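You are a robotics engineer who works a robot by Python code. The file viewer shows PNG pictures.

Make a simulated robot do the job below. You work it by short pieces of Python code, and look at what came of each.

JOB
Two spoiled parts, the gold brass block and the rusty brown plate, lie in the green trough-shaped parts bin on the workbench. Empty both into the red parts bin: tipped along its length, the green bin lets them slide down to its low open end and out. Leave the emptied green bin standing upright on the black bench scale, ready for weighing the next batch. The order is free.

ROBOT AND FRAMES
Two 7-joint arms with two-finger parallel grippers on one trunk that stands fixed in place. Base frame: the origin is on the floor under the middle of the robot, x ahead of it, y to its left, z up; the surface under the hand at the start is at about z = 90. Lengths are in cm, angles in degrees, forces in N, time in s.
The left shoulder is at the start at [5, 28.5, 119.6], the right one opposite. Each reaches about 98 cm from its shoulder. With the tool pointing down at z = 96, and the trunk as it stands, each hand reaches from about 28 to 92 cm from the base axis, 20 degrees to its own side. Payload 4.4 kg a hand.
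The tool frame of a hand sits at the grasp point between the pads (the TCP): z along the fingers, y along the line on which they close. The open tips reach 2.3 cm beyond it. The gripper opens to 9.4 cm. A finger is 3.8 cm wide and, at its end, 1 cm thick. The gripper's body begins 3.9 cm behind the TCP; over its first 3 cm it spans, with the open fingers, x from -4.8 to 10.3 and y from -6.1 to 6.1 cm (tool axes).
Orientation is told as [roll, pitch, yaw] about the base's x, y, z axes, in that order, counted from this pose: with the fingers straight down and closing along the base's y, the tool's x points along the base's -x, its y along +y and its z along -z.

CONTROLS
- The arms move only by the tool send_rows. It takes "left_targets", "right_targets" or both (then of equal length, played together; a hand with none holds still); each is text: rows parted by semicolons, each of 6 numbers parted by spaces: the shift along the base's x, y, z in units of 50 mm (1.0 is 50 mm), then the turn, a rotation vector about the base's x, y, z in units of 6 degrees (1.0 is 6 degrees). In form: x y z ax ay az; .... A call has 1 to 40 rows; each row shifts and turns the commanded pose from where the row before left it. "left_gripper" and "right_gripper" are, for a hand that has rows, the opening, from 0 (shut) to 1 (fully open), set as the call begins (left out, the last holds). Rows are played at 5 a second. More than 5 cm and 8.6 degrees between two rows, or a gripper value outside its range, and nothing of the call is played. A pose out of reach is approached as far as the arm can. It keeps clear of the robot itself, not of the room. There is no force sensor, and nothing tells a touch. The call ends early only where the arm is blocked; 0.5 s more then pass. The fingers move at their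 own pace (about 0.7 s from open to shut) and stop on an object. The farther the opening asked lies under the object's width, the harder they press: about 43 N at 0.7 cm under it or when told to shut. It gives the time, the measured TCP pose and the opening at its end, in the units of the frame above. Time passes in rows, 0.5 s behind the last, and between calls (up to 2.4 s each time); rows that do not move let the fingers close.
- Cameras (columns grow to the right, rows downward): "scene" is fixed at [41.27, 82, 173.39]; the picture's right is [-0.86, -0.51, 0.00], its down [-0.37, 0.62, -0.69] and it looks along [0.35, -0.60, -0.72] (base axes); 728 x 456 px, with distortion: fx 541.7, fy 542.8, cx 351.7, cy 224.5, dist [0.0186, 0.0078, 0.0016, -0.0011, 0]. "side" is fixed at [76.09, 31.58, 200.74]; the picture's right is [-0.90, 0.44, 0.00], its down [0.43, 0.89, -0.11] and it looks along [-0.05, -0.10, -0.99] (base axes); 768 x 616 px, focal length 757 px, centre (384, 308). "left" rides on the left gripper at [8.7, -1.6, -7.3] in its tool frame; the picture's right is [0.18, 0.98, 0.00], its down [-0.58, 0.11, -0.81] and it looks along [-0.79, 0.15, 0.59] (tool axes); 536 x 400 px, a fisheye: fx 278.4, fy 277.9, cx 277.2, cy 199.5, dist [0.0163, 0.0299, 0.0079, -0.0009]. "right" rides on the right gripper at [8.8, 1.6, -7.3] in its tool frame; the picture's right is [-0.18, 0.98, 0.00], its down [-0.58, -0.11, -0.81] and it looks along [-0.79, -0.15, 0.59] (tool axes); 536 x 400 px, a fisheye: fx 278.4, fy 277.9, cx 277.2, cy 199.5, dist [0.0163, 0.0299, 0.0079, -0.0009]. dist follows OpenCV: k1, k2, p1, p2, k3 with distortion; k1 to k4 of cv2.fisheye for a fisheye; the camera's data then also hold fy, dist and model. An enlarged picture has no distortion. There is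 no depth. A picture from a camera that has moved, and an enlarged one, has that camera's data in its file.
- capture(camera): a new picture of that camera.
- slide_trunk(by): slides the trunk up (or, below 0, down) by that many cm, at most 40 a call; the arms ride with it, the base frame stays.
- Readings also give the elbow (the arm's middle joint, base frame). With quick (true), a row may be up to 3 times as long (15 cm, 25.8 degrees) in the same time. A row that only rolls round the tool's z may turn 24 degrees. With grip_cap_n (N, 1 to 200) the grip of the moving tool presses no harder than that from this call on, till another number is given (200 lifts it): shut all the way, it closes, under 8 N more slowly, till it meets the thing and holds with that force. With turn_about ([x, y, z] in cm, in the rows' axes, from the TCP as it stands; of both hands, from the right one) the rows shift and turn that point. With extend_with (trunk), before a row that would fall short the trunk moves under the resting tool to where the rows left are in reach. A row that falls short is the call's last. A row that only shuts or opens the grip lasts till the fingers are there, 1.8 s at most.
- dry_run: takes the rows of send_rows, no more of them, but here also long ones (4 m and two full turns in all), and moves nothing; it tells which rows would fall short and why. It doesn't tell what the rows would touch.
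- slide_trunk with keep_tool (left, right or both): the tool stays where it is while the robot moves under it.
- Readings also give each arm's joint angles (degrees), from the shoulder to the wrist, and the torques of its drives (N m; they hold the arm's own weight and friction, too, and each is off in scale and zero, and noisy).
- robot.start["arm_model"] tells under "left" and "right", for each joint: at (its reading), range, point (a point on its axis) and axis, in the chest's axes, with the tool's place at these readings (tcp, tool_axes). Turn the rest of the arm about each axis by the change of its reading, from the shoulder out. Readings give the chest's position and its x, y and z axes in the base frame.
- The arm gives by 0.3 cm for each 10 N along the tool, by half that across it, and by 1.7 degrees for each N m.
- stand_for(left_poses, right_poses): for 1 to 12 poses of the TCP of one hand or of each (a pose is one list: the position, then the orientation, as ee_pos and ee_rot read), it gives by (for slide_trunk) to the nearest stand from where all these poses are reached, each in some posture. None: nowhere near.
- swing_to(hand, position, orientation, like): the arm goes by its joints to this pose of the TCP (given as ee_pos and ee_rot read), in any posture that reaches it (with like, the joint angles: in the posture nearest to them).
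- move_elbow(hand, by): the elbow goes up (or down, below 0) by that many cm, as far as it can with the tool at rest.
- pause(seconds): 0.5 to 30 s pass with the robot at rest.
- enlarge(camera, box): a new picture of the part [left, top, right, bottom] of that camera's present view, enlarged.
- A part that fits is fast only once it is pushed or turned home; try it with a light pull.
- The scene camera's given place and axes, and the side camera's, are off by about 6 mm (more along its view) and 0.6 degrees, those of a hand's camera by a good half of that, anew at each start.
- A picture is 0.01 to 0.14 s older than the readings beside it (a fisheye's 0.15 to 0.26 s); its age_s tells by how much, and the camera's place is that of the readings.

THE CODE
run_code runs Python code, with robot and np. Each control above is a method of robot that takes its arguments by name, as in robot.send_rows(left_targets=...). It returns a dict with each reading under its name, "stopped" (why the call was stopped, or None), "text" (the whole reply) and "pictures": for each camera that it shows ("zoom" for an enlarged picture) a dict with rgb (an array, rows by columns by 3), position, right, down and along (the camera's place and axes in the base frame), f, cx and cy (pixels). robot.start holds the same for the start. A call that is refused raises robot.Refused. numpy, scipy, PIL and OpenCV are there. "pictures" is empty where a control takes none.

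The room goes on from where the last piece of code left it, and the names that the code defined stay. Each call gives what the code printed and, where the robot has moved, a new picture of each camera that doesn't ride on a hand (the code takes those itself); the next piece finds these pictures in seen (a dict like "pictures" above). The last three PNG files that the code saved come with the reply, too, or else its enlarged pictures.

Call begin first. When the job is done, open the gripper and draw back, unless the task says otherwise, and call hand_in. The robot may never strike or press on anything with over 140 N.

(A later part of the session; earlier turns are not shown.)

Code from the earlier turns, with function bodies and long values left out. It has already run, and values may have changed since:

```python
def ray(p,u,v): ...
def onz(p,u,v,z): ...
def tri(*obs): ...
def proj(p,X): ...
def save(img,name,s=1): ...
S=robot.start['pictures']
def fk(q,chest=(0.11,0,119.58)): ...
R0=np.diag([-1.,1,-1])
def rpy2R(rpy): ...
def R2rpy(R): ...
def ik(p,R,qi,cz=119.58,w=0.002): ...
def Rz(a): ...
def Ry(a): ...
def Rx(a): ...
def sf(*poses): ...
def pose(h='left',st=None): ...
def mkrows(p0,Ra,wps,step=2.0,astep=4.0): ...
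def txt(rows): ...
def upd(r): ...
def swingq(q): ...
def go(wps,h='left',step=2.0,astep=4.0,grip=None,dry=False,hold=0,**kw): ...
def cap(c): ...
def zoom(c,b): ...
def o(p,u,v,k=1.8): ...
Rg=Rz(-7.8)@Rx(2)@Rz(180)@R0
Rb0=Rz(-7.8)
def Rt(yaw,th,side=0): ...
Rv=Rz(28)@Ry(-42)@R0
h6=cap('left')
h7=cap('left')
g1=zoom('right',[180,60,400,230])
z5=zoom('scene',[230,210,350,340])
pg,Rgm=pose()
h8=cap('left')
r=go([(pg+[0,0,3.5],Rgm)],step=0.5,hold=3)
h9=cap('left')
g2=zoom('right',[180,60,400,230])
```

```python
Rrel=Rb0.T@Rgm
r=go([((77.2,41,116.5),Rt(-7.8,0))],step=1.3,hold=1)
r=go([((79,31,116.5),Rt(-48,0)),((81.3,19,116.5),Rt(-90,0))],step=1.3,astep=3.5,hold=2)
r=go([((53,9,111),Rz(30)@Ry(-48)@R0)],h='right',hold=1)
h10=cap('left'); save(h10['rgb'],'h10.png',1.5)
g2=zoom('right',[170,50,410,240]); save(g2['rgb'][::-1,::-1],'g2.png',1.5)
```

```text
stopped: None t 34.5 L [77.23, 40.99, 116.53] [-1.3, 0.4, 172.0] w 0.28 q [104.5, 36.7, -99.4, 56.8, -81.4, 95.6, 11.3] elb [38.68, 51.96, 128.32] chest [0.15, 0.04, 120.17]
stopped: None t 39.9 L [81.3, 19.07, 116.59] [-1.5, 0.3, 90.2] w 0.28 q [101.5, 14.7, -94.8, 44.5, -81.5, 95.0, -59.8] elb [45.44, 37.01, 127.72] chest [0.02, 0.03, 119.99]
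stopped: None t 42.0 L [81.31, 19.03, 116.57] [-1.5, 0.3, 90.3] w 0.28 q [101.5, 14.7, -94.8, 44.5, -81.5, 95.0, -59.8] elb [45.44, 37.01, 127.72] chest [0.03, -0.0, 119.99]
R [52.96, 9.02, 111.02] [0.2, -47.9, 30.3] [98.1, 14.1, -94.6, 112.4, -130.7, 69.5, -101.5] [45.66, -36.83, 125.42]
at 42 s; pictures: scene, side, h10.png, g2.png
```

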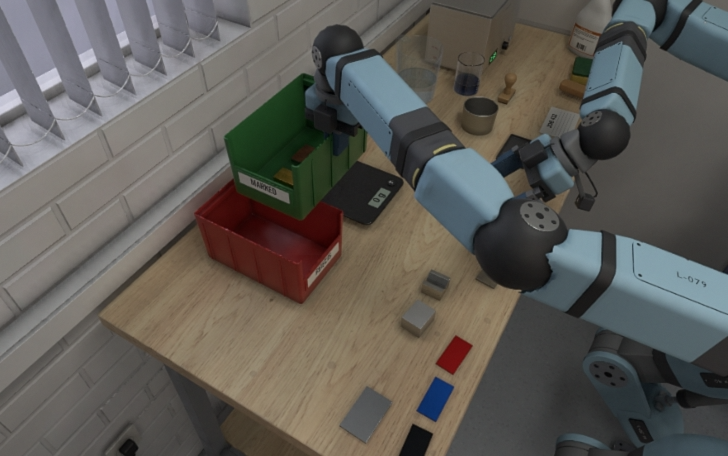

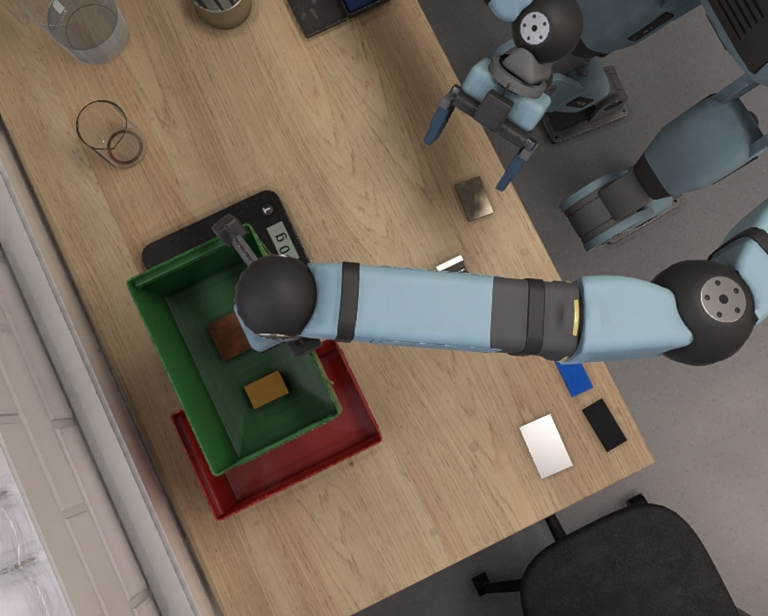

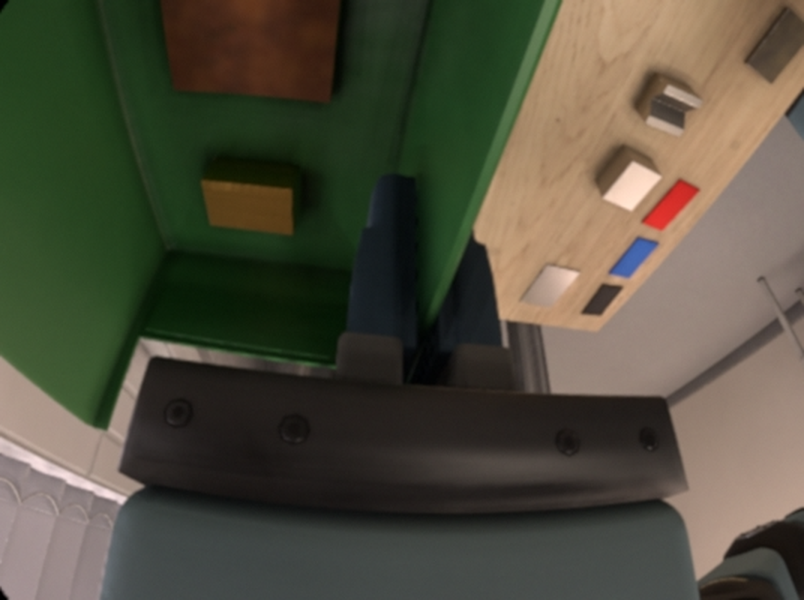

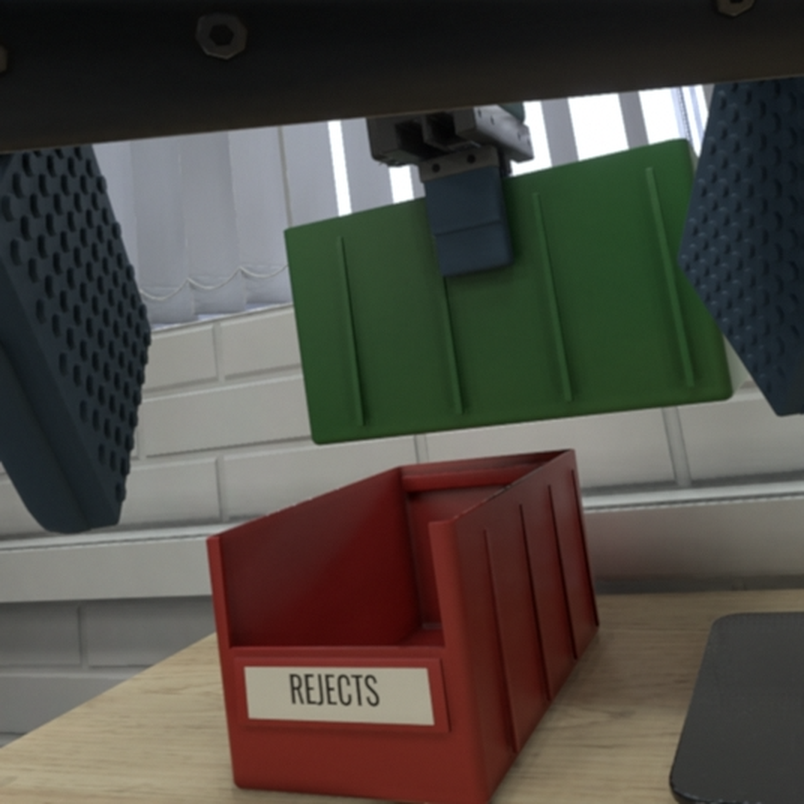

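```python
def binpts(y,z,th):
    t=np.radians(th); f=np.array([np.cos(t),-np.sin(t)]); u=np.array([np.sin(t),np.cos(t)]); T=np.array([y,z])
    return dict(bot=T+11.2*f-9.9*u, lip=T+11.5*f-3.2*u, cor=T+11.7*f+2.8*u, grip=T+4.8*f+3.9*u, grip2=T+4.8*f+9*u, wrist=T-0*f+16.1*u)
plan={0:(19,116.5),15:(20,118.3),30:(21.5,119.8),50:(24,120.3),70:(27.3,119.4),85:(30,117.6),95:(31.8,115.8),105:(33.4,113.8),112:(34.3,112.8),120:(35.2,112),127:(36,111.3),135:(36.8,110.8)}
for th,(y,z) in plan.items(): print(th,{k:v.round(1).tolist() for k,v in binpts(y,z,th).items()})
def W(th,x=81.3): return ((x,)+tuple(plan[th]),Rt(-90,th))
r=go([W(15),W(30),W(50)],step=1.0,astep=1.6,hold=3)
h10=cap('left'); save(h10['rgb'],'h10.png',1.5)
g2=zoom('right',[170,50,410,240]); save(g2['rgb'][::-1,::-1],'g2.png',1.5)
```

```text
0 {'bot': [30.2, 106.6], 'lip': [30.5, 113.3], 'cor': [30.7, 119.3], 'grip': [23.8, 120.4], 'grip2': [23.8, 125.5], 'wrist': [19.0, 132.6]}
15 {'bot': [28.3, 105.8], 'lip': [30.3, 112.2], 'cor': [32.0, 118.0], 'grip': [25.6, 120.8], 'grip2': [27.0, 125.8], 'wrist': [24.2, 133.9]}
30 {'bot': [26.2, 105.6], 'lip': [29.9, 111.3], 'cor': [33.0, 116.4], 'grip': [27.6, 120.8], 'grip2': [30.2, 125.2], 'wrist': [29.6, 133.7]}
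50 {'bot': [23.6, 105.4], 'lip': [28.9, 109.4], 'cor': [33.7, 113.1], 'grip': [30.1, 119.1], 'grip2': [34.0, 122.4], 'wrist': [36.3, 130.6]}
70 {'bot': [21.8, 105.5], 'lip': [28.2, 107.5], 'cor': [33.9, 109.4], 'grip': [32.6, 116.2], 'grip2': [37.4, 118.0], 'wrist': [42.4, 124.9]}
85 {'bot': [21.1, 105.6], 'lip': [27.8, 105.9], 'cor': [33.8, 106.2], 'grip': [34.3, 113.2], 'grip2': [39.4, 113.6], 'wrist': [46.0, 119.0]}
95 {'bot': [21.0, 105.5], 'lip': [27.6, 104.6], 'cor': [33.6, 103.9], 'grip': [35.3, 110.7], 'grip2': [40.3, 110.2], 'wrist': [47.8, 114.4]}
105 {'bot': [20.9, 105.5], 'lip': [27.3, 103.5], 'cor': [33.1, 101.8], 'grip': [35.9, 108.2], 'grip2': [40.9, 106.8], 'wrist': [49.0, 109.6]}
112 {'bot': [20.9, 106.1], 'lip': [27.0, 103.3], 'cor': [32.5, 100.9], 'grip': [36.1, 106.9], 'grip2': [40.8, 105.0], 'wrist': [49.2, 106.8]}
120 {'bot': [21.0, 107.3], 'lip': [26.7, 103.6], 'cor': [31.8, 100.5], 'grip': [36.2, 105.9], 'grip2': [40.6, 103.3], 'wrist': [49.1, 104.0]}
127 {'bot': [21.4, 108.3], 'lip': [26.5, 104.0], 'cor': [31.2, 100.3], 'grip': [36.2, 105.1], 'grip2': [40.3, 102.1], 'wrist': [48.9, 101.6]}
135 {'bot': [21.9, 109.9], 'lip': [26.4, 104.9], 'cor': [30.5, 100.5], 'grip': [36.2, 104.6], 'grip2': [39.8, 101.0], 'wrist': [48.2, 99.4]}
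stopped: None t 49.4 L [81.35, 23.83, 120.25] [-1.4, 50.6, 89.7] w 0.28 q [91.8, 27.5, -72.8, 46.0, -54.3, 84.7, -68.4] elb [43.08, 46.03, 121.33] chest [0.08, 0.02, 119.35]
at 49 s; pictures: scene, side, h10.png, g2.png
```

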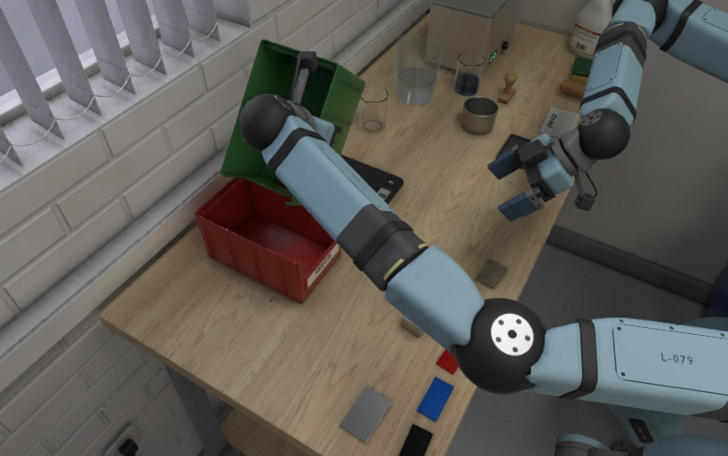

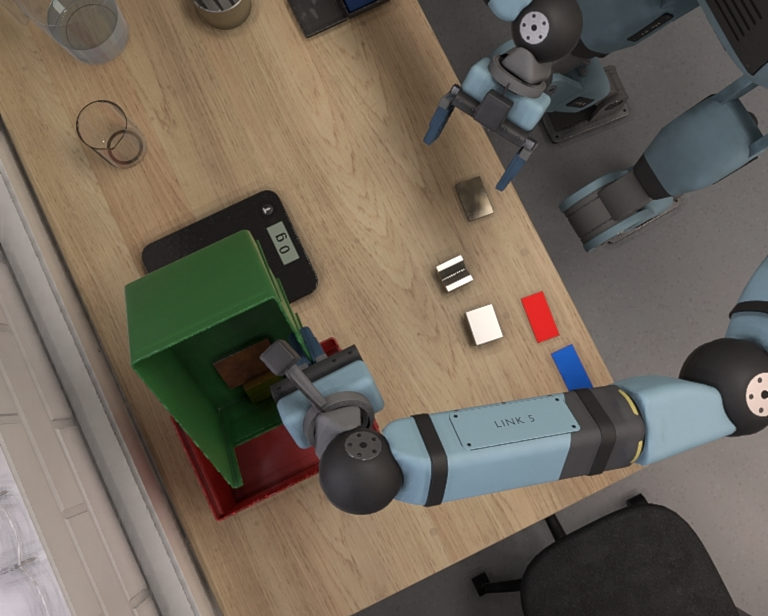

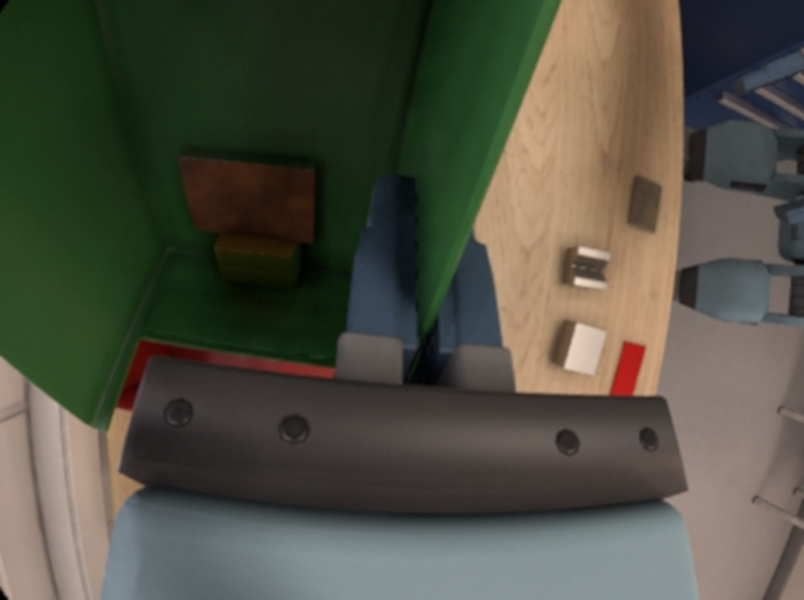

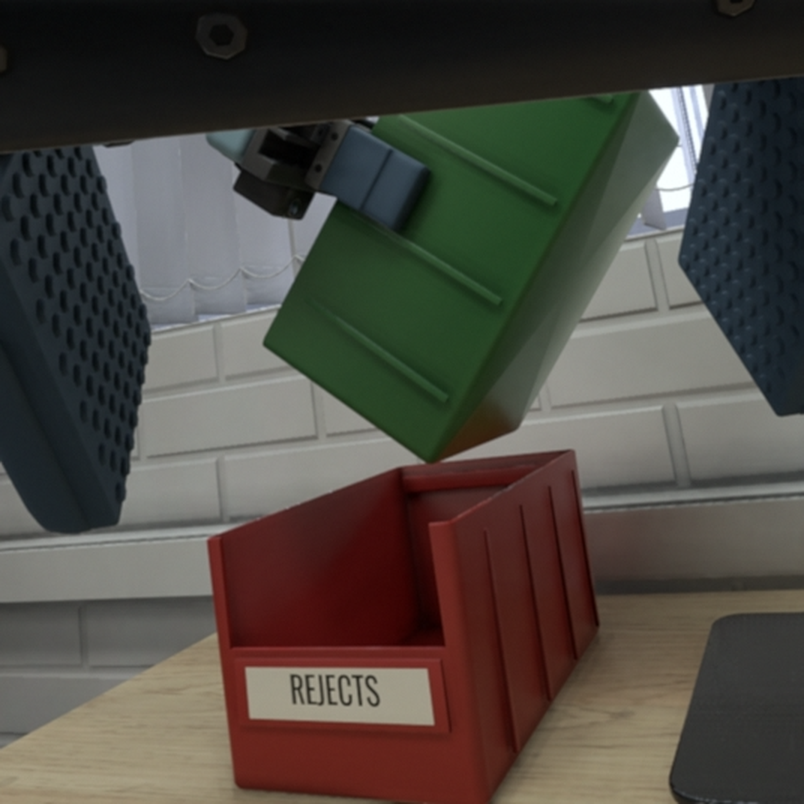

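```python
r=go([W(70),W(85)],step=1.0,astep=1.8,hold=3)
go([W(95),W(105),W(112),W(120),W(127),W(135)],dry=True)
h10=cap('left'); save(h10['rgb'],'h10.png',1.5)
g2=zoom('right',[170,50,410,240]); save(g2['rgb'][::-1,::-1],'g2.png',1.5)
```

```text
stopped: None t 54.9 L [81.3, 30.12, 117.67] [-0.4, 85.5, 91.2] w 0.28 q [77.7, 30.9, -55.5, 42.9, -34.0, 83.2, -79.0] elb [41.13, 48.45, 112.73] chest [0.09, 0.03, 119.35]
14 every row is in reach
at 55 s; pictures: scene, side, h10.png, g2.png
```

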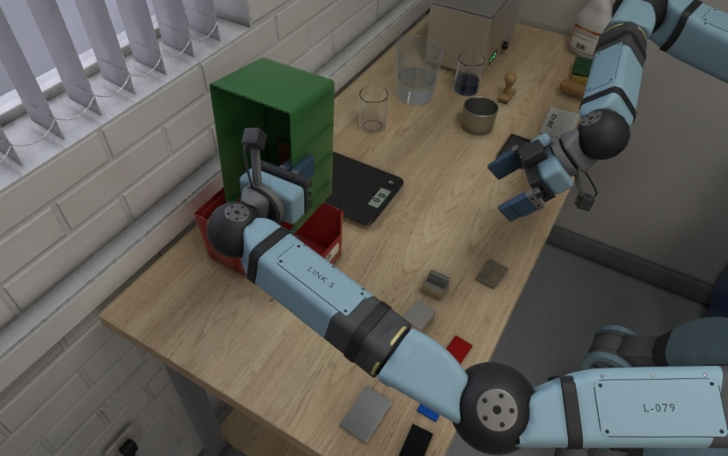

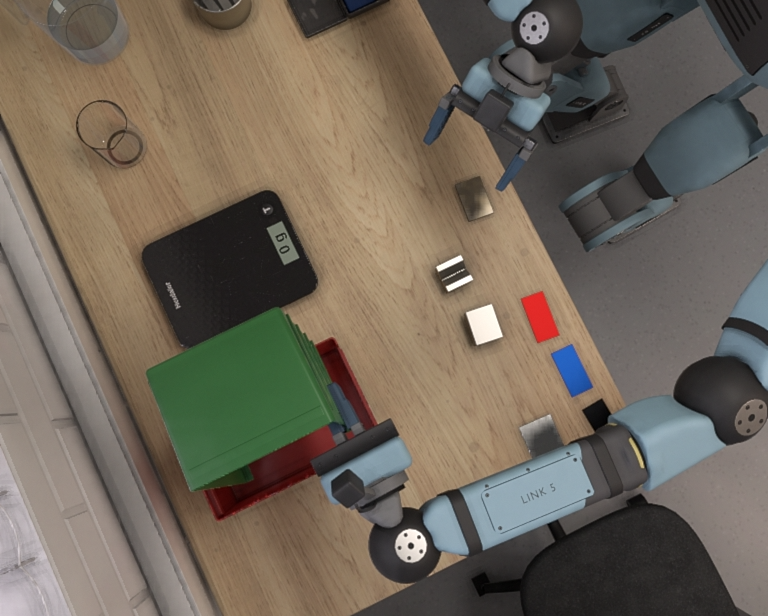

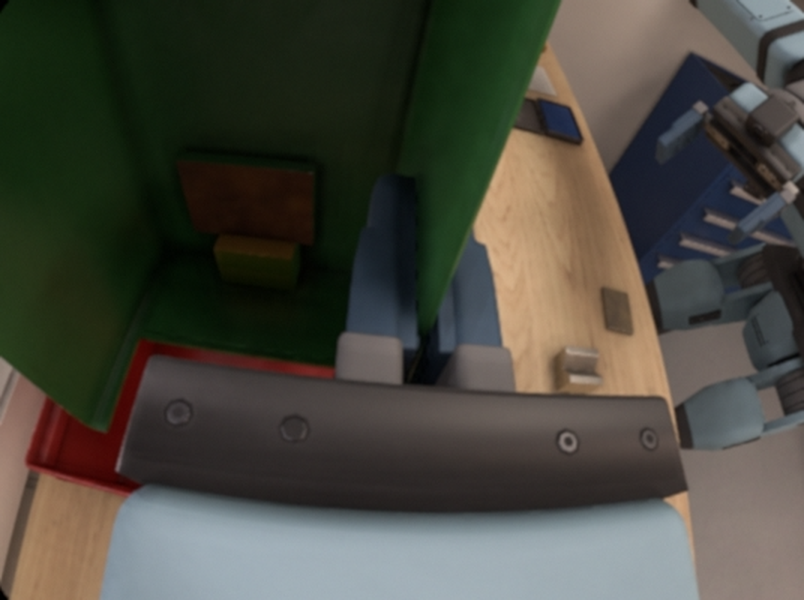

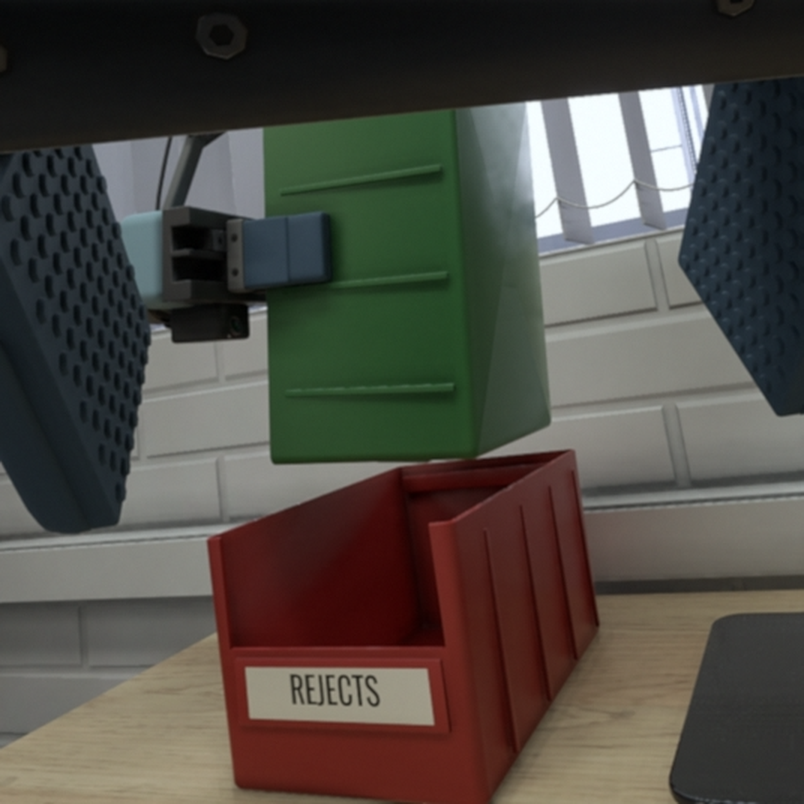

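```python
def gz(u,v,x,p=None,s=1.5):
    p=p or g2; H,Wd=p['rgb'].shape[:2]
    uu=Wd-1-((u+.5)/s-.5); vv=H-1-((v+.5)/s-.5)
    oo,d=ray(p,uu,vv); return (oo+d*(x-oo[0])/d[0]).round(1)
print('green corner',gz(272,462,81.3),'bottom',gz(472,457,81.5),'red +y',gz(209,539,78.9),'red -y',gz(452,521,78.9), binpts(30.12,117.67,85.5))
r=go([W(95),W(105)],step=0.7,astep=1.3,hold=4)
h10=cap('left'); save(h10['rgb'],'h10.png',1.5)
g2=zoom('right',[170,50,410,240]); save(g2['rgb'][::-1,::-1],'g2.png',1.5)
```

```text
green corner [ 81.3  33.1 105.6] bottom [ 81.5  21.  104.8] red +y [ 78.9  35.9 102.2] red -y [ 78.9  21.4 102.3] {'bot': array([ 21.12926027, 105.72778081]), 'lip': array([ 27.83214413, 105.95438156]), 'cor': array([ 33.82933995, 106.22575266]), 'grip': array([ 34.38458126, 113.19078727]), 'grip2': array([ 39.46885966, 113.59092866]), 'wrist': array([ 46.17036907, 118.93319144])}
stopped: None t 59.0 L [81.21, 33.33, 113.87] [179.0, 74.3, -89.3] w 0.28 q [69.6, 28.5, -45.7, 37.1, -22.4, 87.2, -85.9] elb [40.43, 47.38, 107.66] chest [0.05, 0.02, 119.35]
at 59 s; pictures: scene, side, h10.png, g2.png
```

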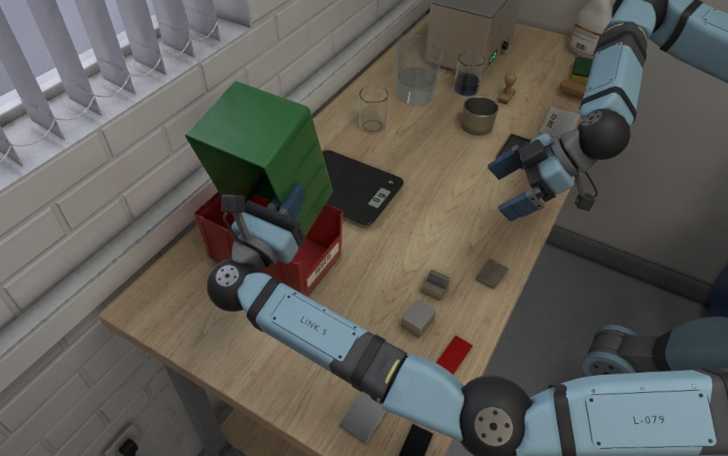

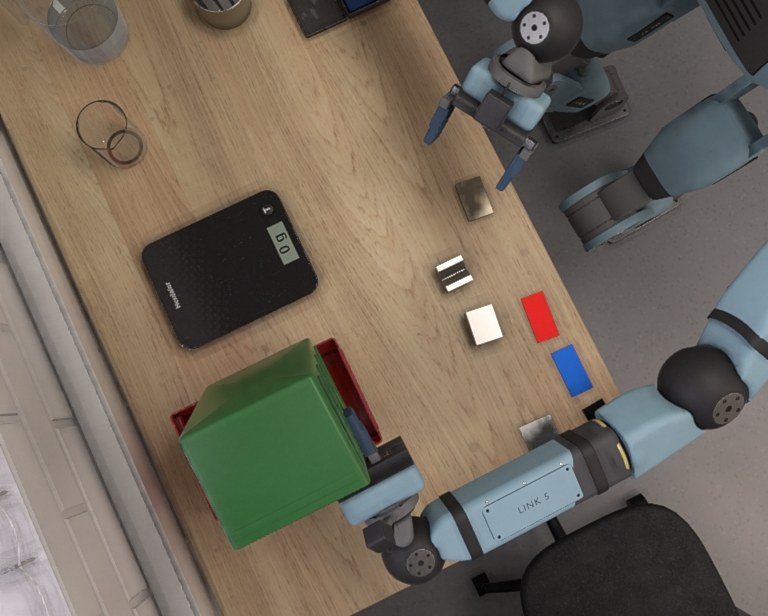

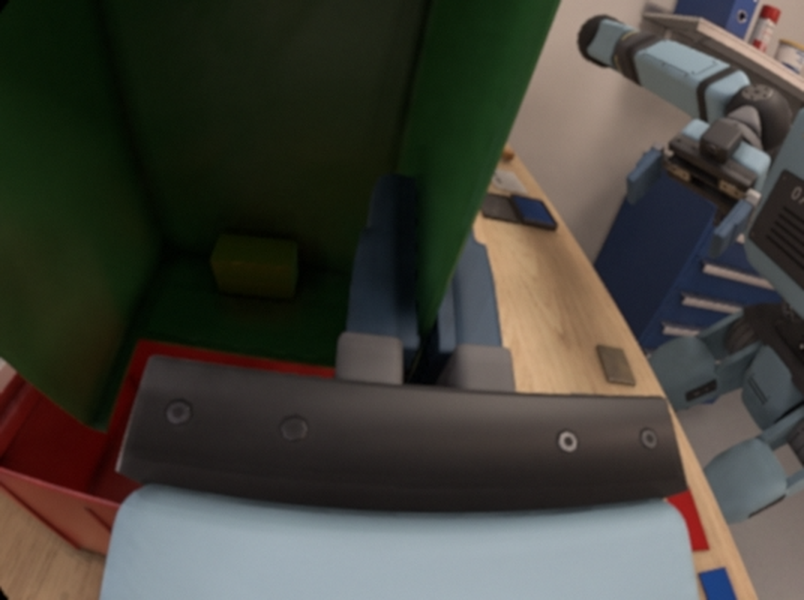

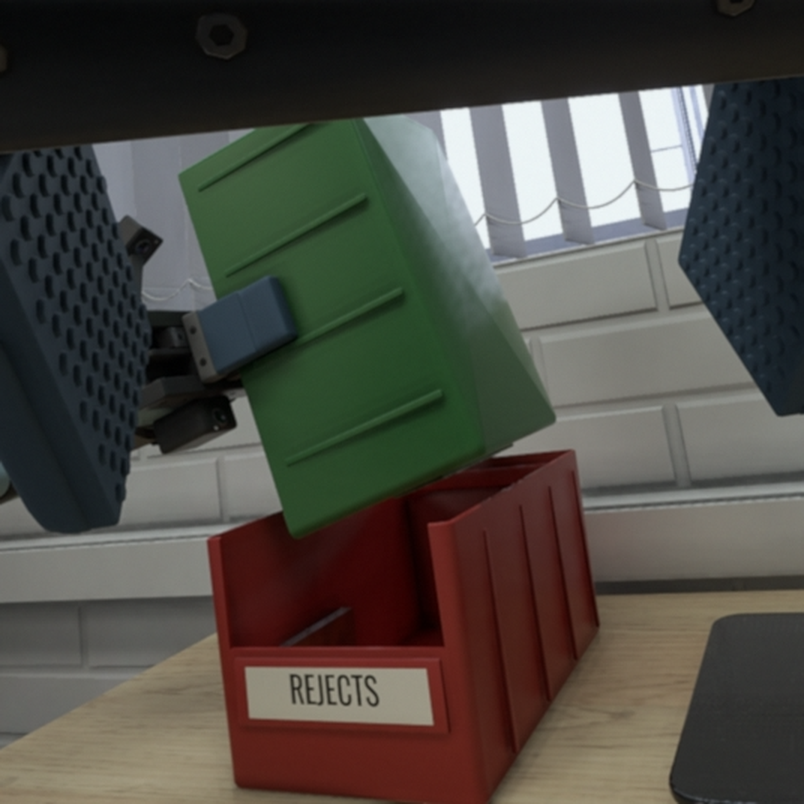

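```python
r=go([W(112),W(120)],step=0.7,astep=1.2,hold=6)
h10=cap('left'); save(h10['rgb'],'h10.png',1.5)
g2=zoom('right',[170,50,410,240]); save(g2['rgb'][::-1,::-1],'g2.png',1.5)
```

```text
stopped: None t 63.7 L [81.37, 35.2, 111.89] [178.3, 59.6, -90.3] w 0.28 q [66.6, 24.6, -39.2, 30.0, -14.6, 92.5, -88.2] elb [40.92, 44.91, 105.6] chest [0.03, 0.01, 119.35]
at 64 s; pictures: scene, side, h10.png, g2.png
```

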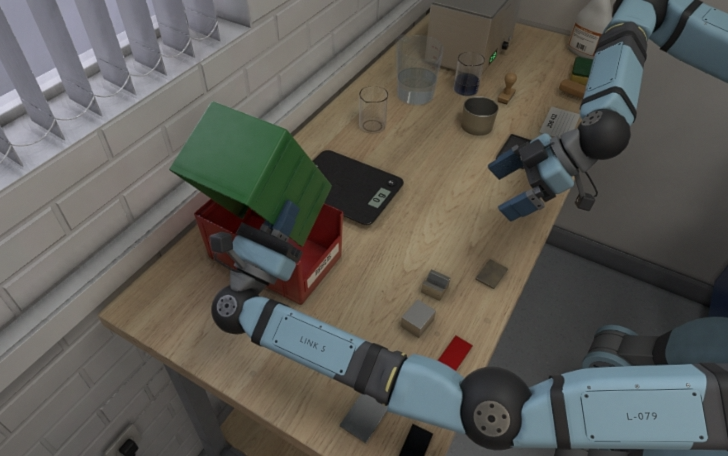

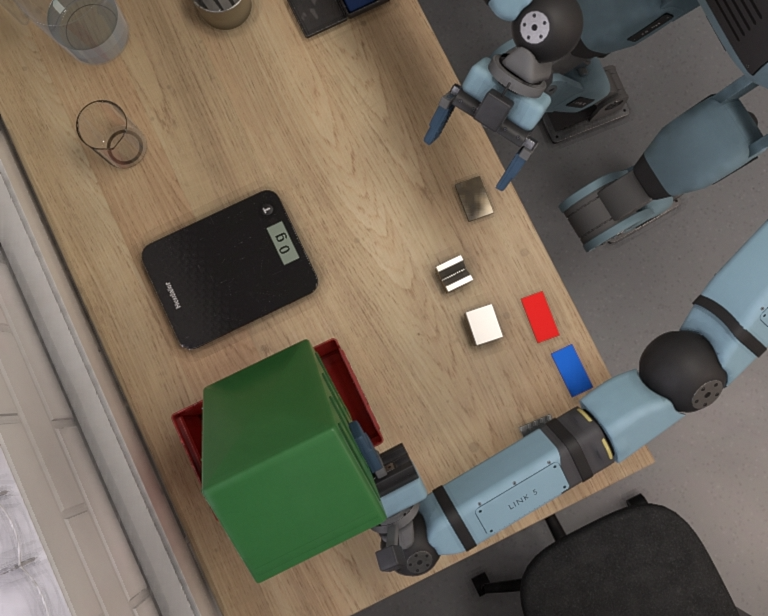

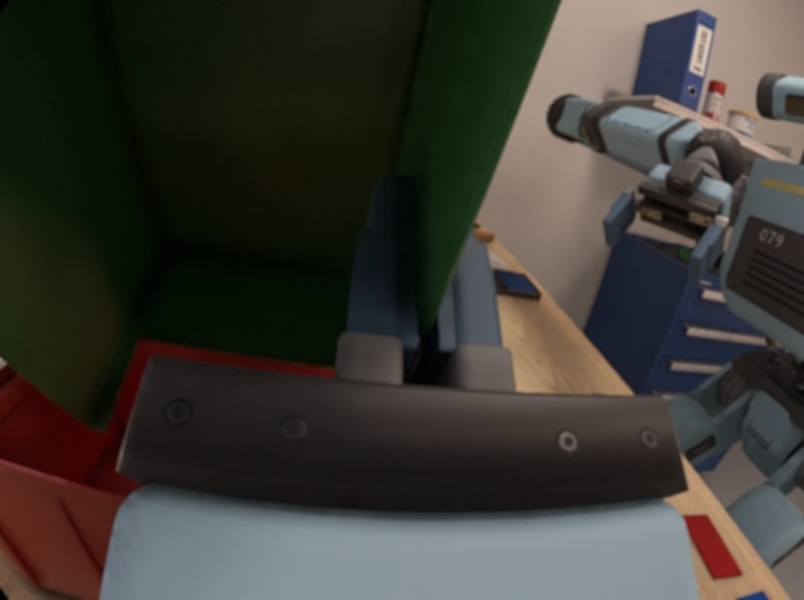

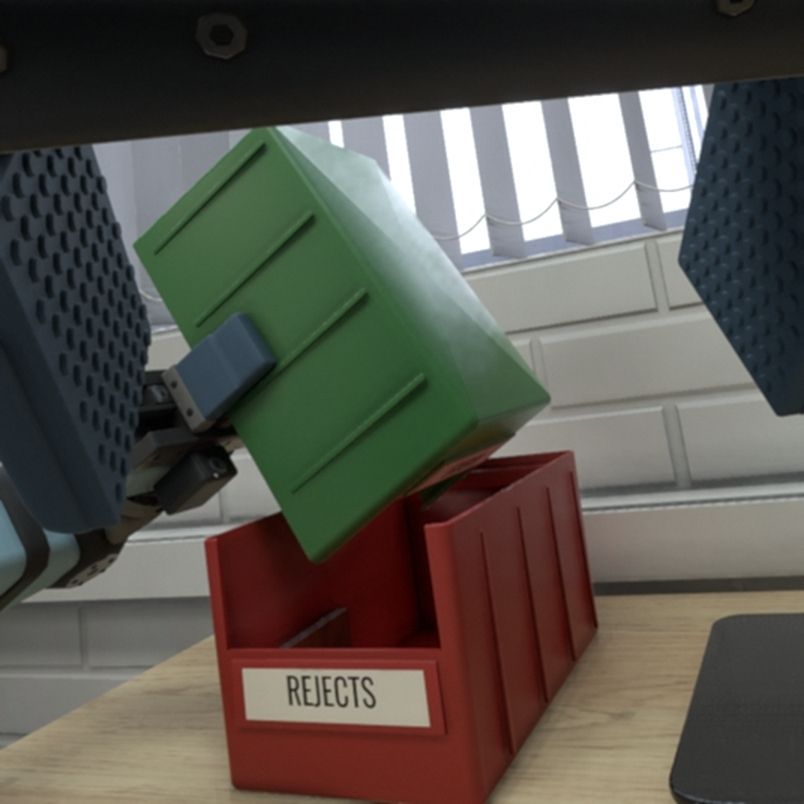

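```python
def W2(th,dz=1.0): y,z=plan[th]; return ((81.3,y,z+dz),Rt(-90,th))
r=go([W2(112),W2(105),W2(95),W2(85),W2(70),W2(50),W2(30),W2(15),W2(0,0.3)],step=1.5,astep=3.2,hold=2)
r=go([((53,0,111),Rz(22)@Ry(-40)@R0)],h='right',hold=1)
go([((82.5,5.8,113),Rt(-90,0)),((82.5,5.8,101.5),Rt(-90,0))],dry=True)
r=go([((81.5,8,116),Rt(-90,0))],step=1.3,hold=3)
a=zoom('side',[160,320,400,530]); save(a['rgb'],'a.png')
g2=zoom('right',[150,50,410,250]); save(g2['rgb'][::-1,::-1],'g2.png',1.5)
b=zoom('scene',[180,40,440,310]); save(b['rgb'],'b.png')
```

```text
stopped: None t 72.1 L [81.15, 19.77, 118.29] [-1.2, 9.7, 89.8] w 0.28 q [101.7, 16.9, -91.3, 43.9, -75.7, 93.9, -61.7] elb [44.88, 38.82, 127.38] chest [-0.03, 0.08, 119.25]
stopped: None t 73.3 L [81.28, 19.15, 116.88] [-1.2, 0.6, 90.1] w 0.28 q [102.3, 14.2, -95.5, 43.3, -80.1, 95.8, -60.8] elb [45.15, 36.82, 127.97] chest [-0.02, 0.09, 119.25]
stopped: None t 75.6 L [81.3, 19.13, 116.93] [-1.2, 0.7, 90.1] w 0.28 q [102.3, 14.2, -95.5, 43.2, -80.1, 95.8, -60.8] elb [45.43, 36.76, 127.68] chest [-0.02, 0.06, 119.25]
R [52.9, -0.09, 110.84] [-0.5, -39.9, 22.1] [100.1, 24.2, -94.0, 118.2, -120.9, 75.2, -101.9] [43.36, -43.67, 125.84]
13 every row is in reach
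stopped: None t 78.2 L [81.45, 7.99, 115.94] [-1.2, 0.7, 90.1] w 0.28 q [101.0, 1.1, -94.9, 32.6, -80.2, 95.5, -58.3] elb [46.33, 27.51, 127.03] chest [-0.01, 0.05, 119.25]
at 78 s; pictures: scene, side, a.png, g2.png, b.png
```

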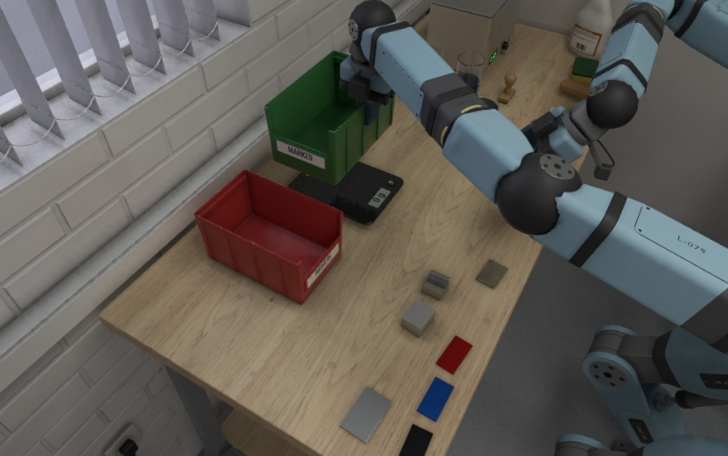

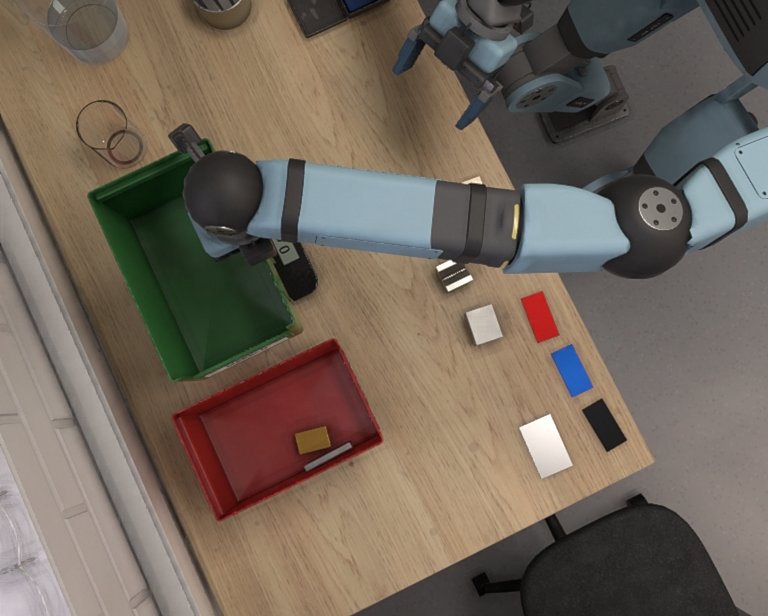

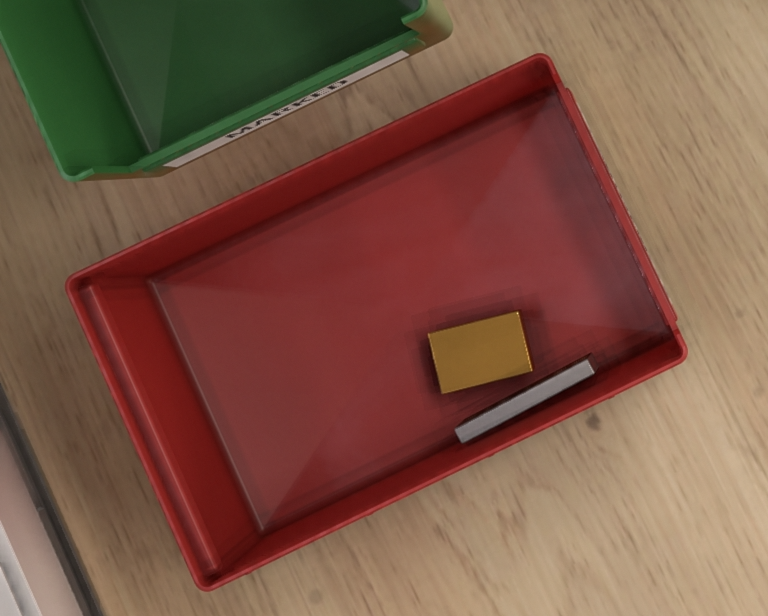

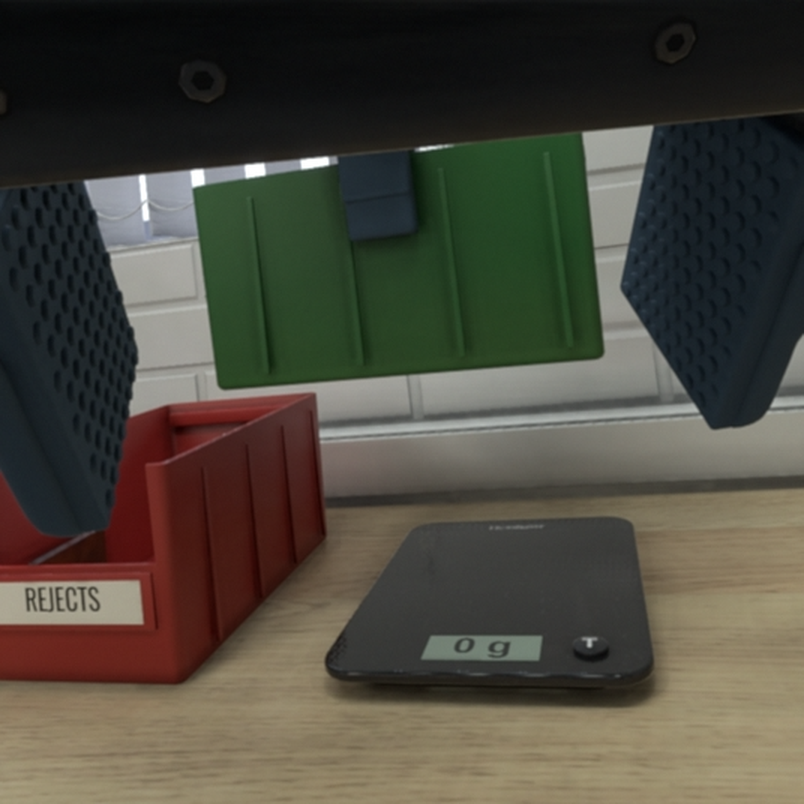

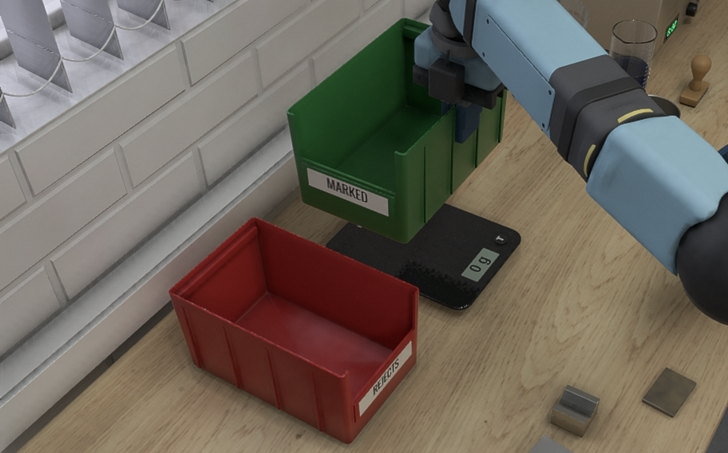

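```python
print('beaker',onz(S['side'],125,148,91.3).round(1))
r=go([((82.4,5.5,112),Rt(-90,0)),((82.4,5.5,103.4),Rt(-90,0))],step=1.0,hold=3)
g2=zoom('right',[150,30,390,200]); save(g2['rgb'][::-1,::-1],'g2.png',1.5)
b=zoom('scene',[270,90,430,250]); save(b['rgb'],'b.png')
```

```text
beaker [ 94.9 -18.2  91.3]
stopped: None t 81.8 L [82.44, 5.33, 103.4] [-1.5, -0.1, 89.7] w 0.28 q [92.1, -2.5, -97.3, 29.4, -83.4, 87.0, -58.7] elb [46.9, 24.77, 120.69] chest [-0.01, 0.06, 119.25]
at 82 s; pictures: scene, side, g2.png, b.png
```

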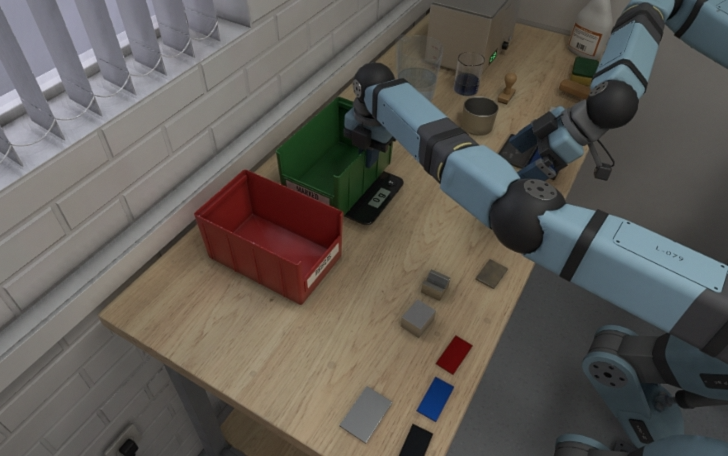

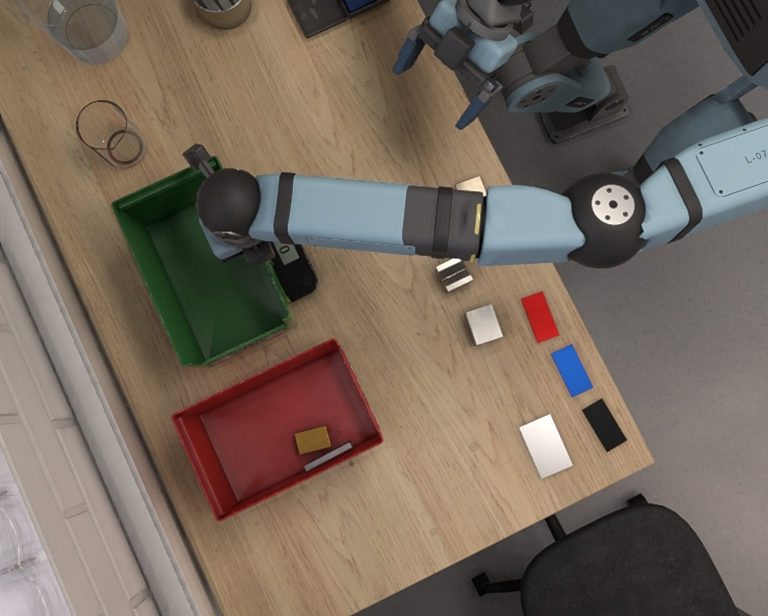

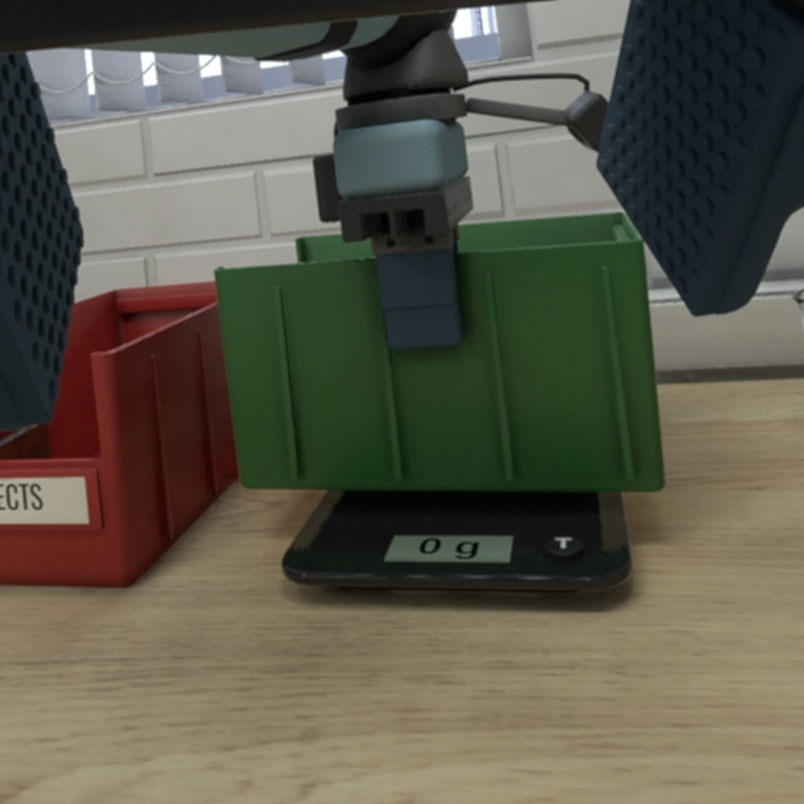

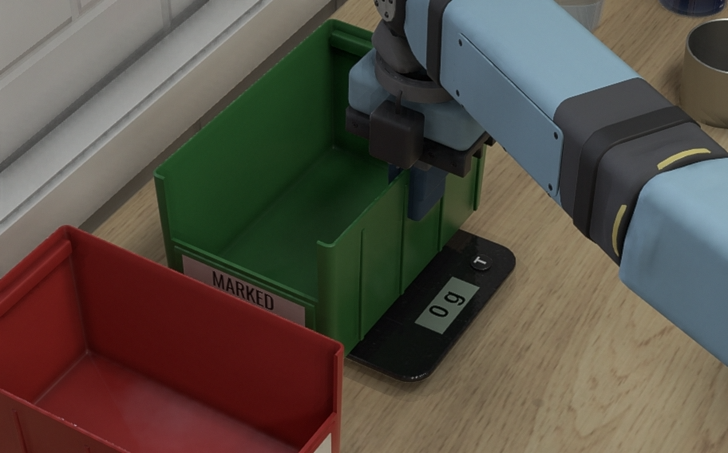

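```python
ims=[]
def down(dz):
    r=upd(robot.send_rows(left_targets=txt([np.array([0,0,-dz/10,0,0,0])]*2+[np.zeros(6)]*3)))
    g=zoom('right',[200,60,330,120]); ims.append(g['rgb'][::-1,::-1][100:440])
down(0.6); down(0.4); down(0.25)
save(np.vstack(ims),'d.png')
```

```text
stopped: None t 82.8 L [82.39, 5.45, 102.83] [-1.5, -0.1, 89.7] w 0.28 q [91.7, -2.4, -97.4, 29.7, -83.5, 86.6, -58.6] elb [46.99, 24.66, 120.28] chest [-0.01, 0.06, 119.25]
stopped: None t 83.9 L [82.43, 5.53, 102.4] [-1.5, -0.1, 89.7] w 0.28 q [91.5, -2.5, -97.5, 29.5, -83.6, 86.3, -58.7] elb [46.86, 24.79, 120.2] chest [-0.01, 0.06, 119.25]
stopped: None t 85.0 L [82.31, 5.38, 102.13] [-1.5, -0.1, 89.7] w 0.28 q [91.3, -2.4, -97.5, 29.8, -83.6, 86.1, -58.5] elb [46.96, 25.04, 120.04] chest [-0.02, 0.07, 119.25]
at 85 s; pictures: scene, side, d.png
```

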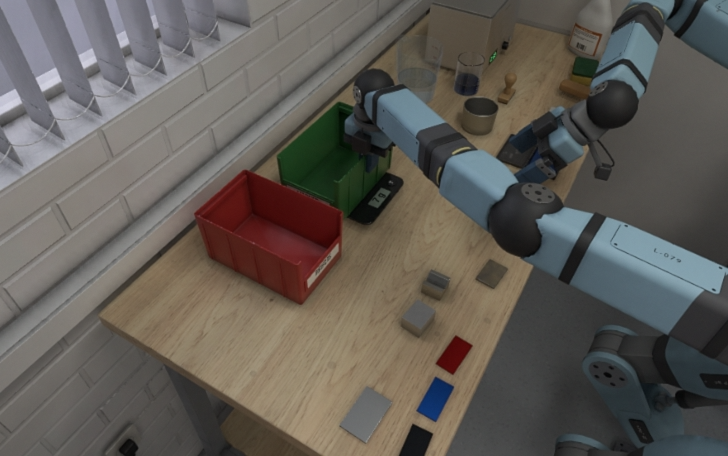

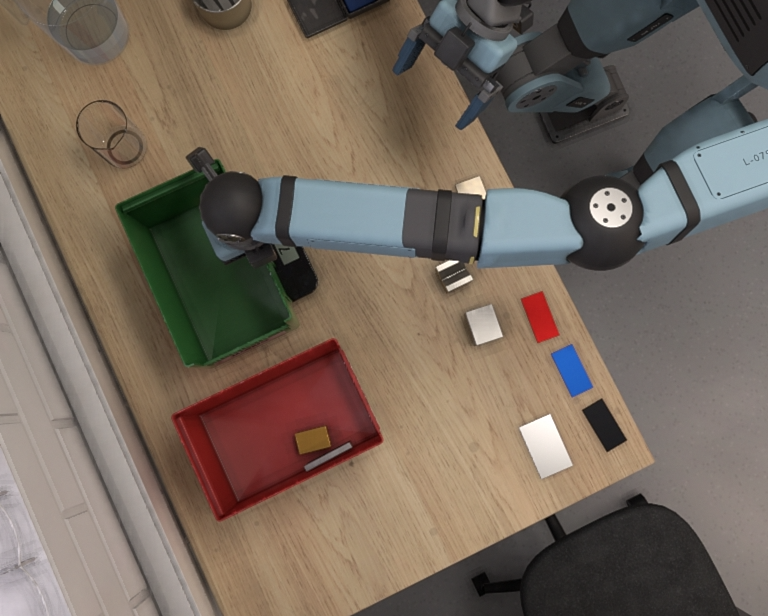

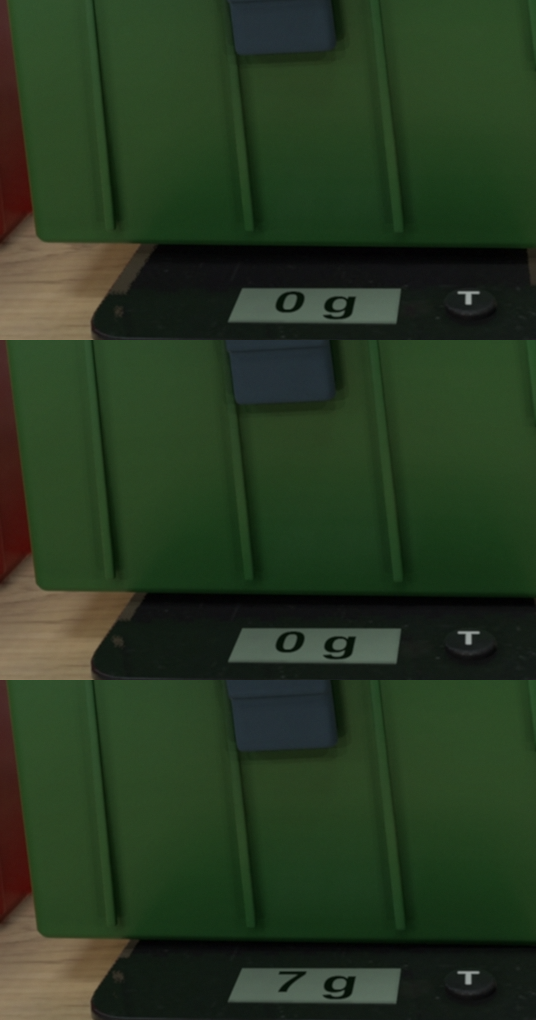

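```python
ims=[]
down(0.15)
r=upd(robot.send_rows(left_targets=txt([np.zeros(6)]*5),left_gripper=0.3))
g=zoom('right',[200,60,330,120]); ims.append(g['rgb'][::-1,::-1][100:440])
p,R=pose()
r=go([(p+[-0.2,0,7],R),((79,8,114),R)],step=1.0,hold=2)
g=zoom('right',[200,60,330,120]); ims.append(g['rgb'][::-1,::-1][100:440])
save(np.vstack(ims),'d.png')
```

```text
stopped: None t 86.1 L [82.35, 5.42, 102.08] [-1.5, 0.2, 89.5] w 0.28 q [91.2, -2.3, -97.4, 29.6, -83.5, 86.0, -58.7] elb [46.96, 25.04, 120.04] chest [-0.04, 0.07, 119.25]
stopped: None t 88.1 L [82.41, 5.27, 101.99] [-1.5, 0.2, 89.5] w 2.78 q [91.1, -2.4, -97.4, 29.5, -83.6, 85.9, -58.8] elb [47.02, 24.97, 119.82] chest [-0.06, 0.06, 119.25]
stopped: None t 91.7 L [79.14, 8.28, 113.96] [-1.5, 0.2, 89.6] w 2.78 q [100.6, 7.0, -96.2, 45.9, -79.8, 92.6, -51.8] elb [46.3, 31.44, 127.04] chest [0.08, 0.09, 119.65]
at 92 s; pictures: scene, side, d.png
```

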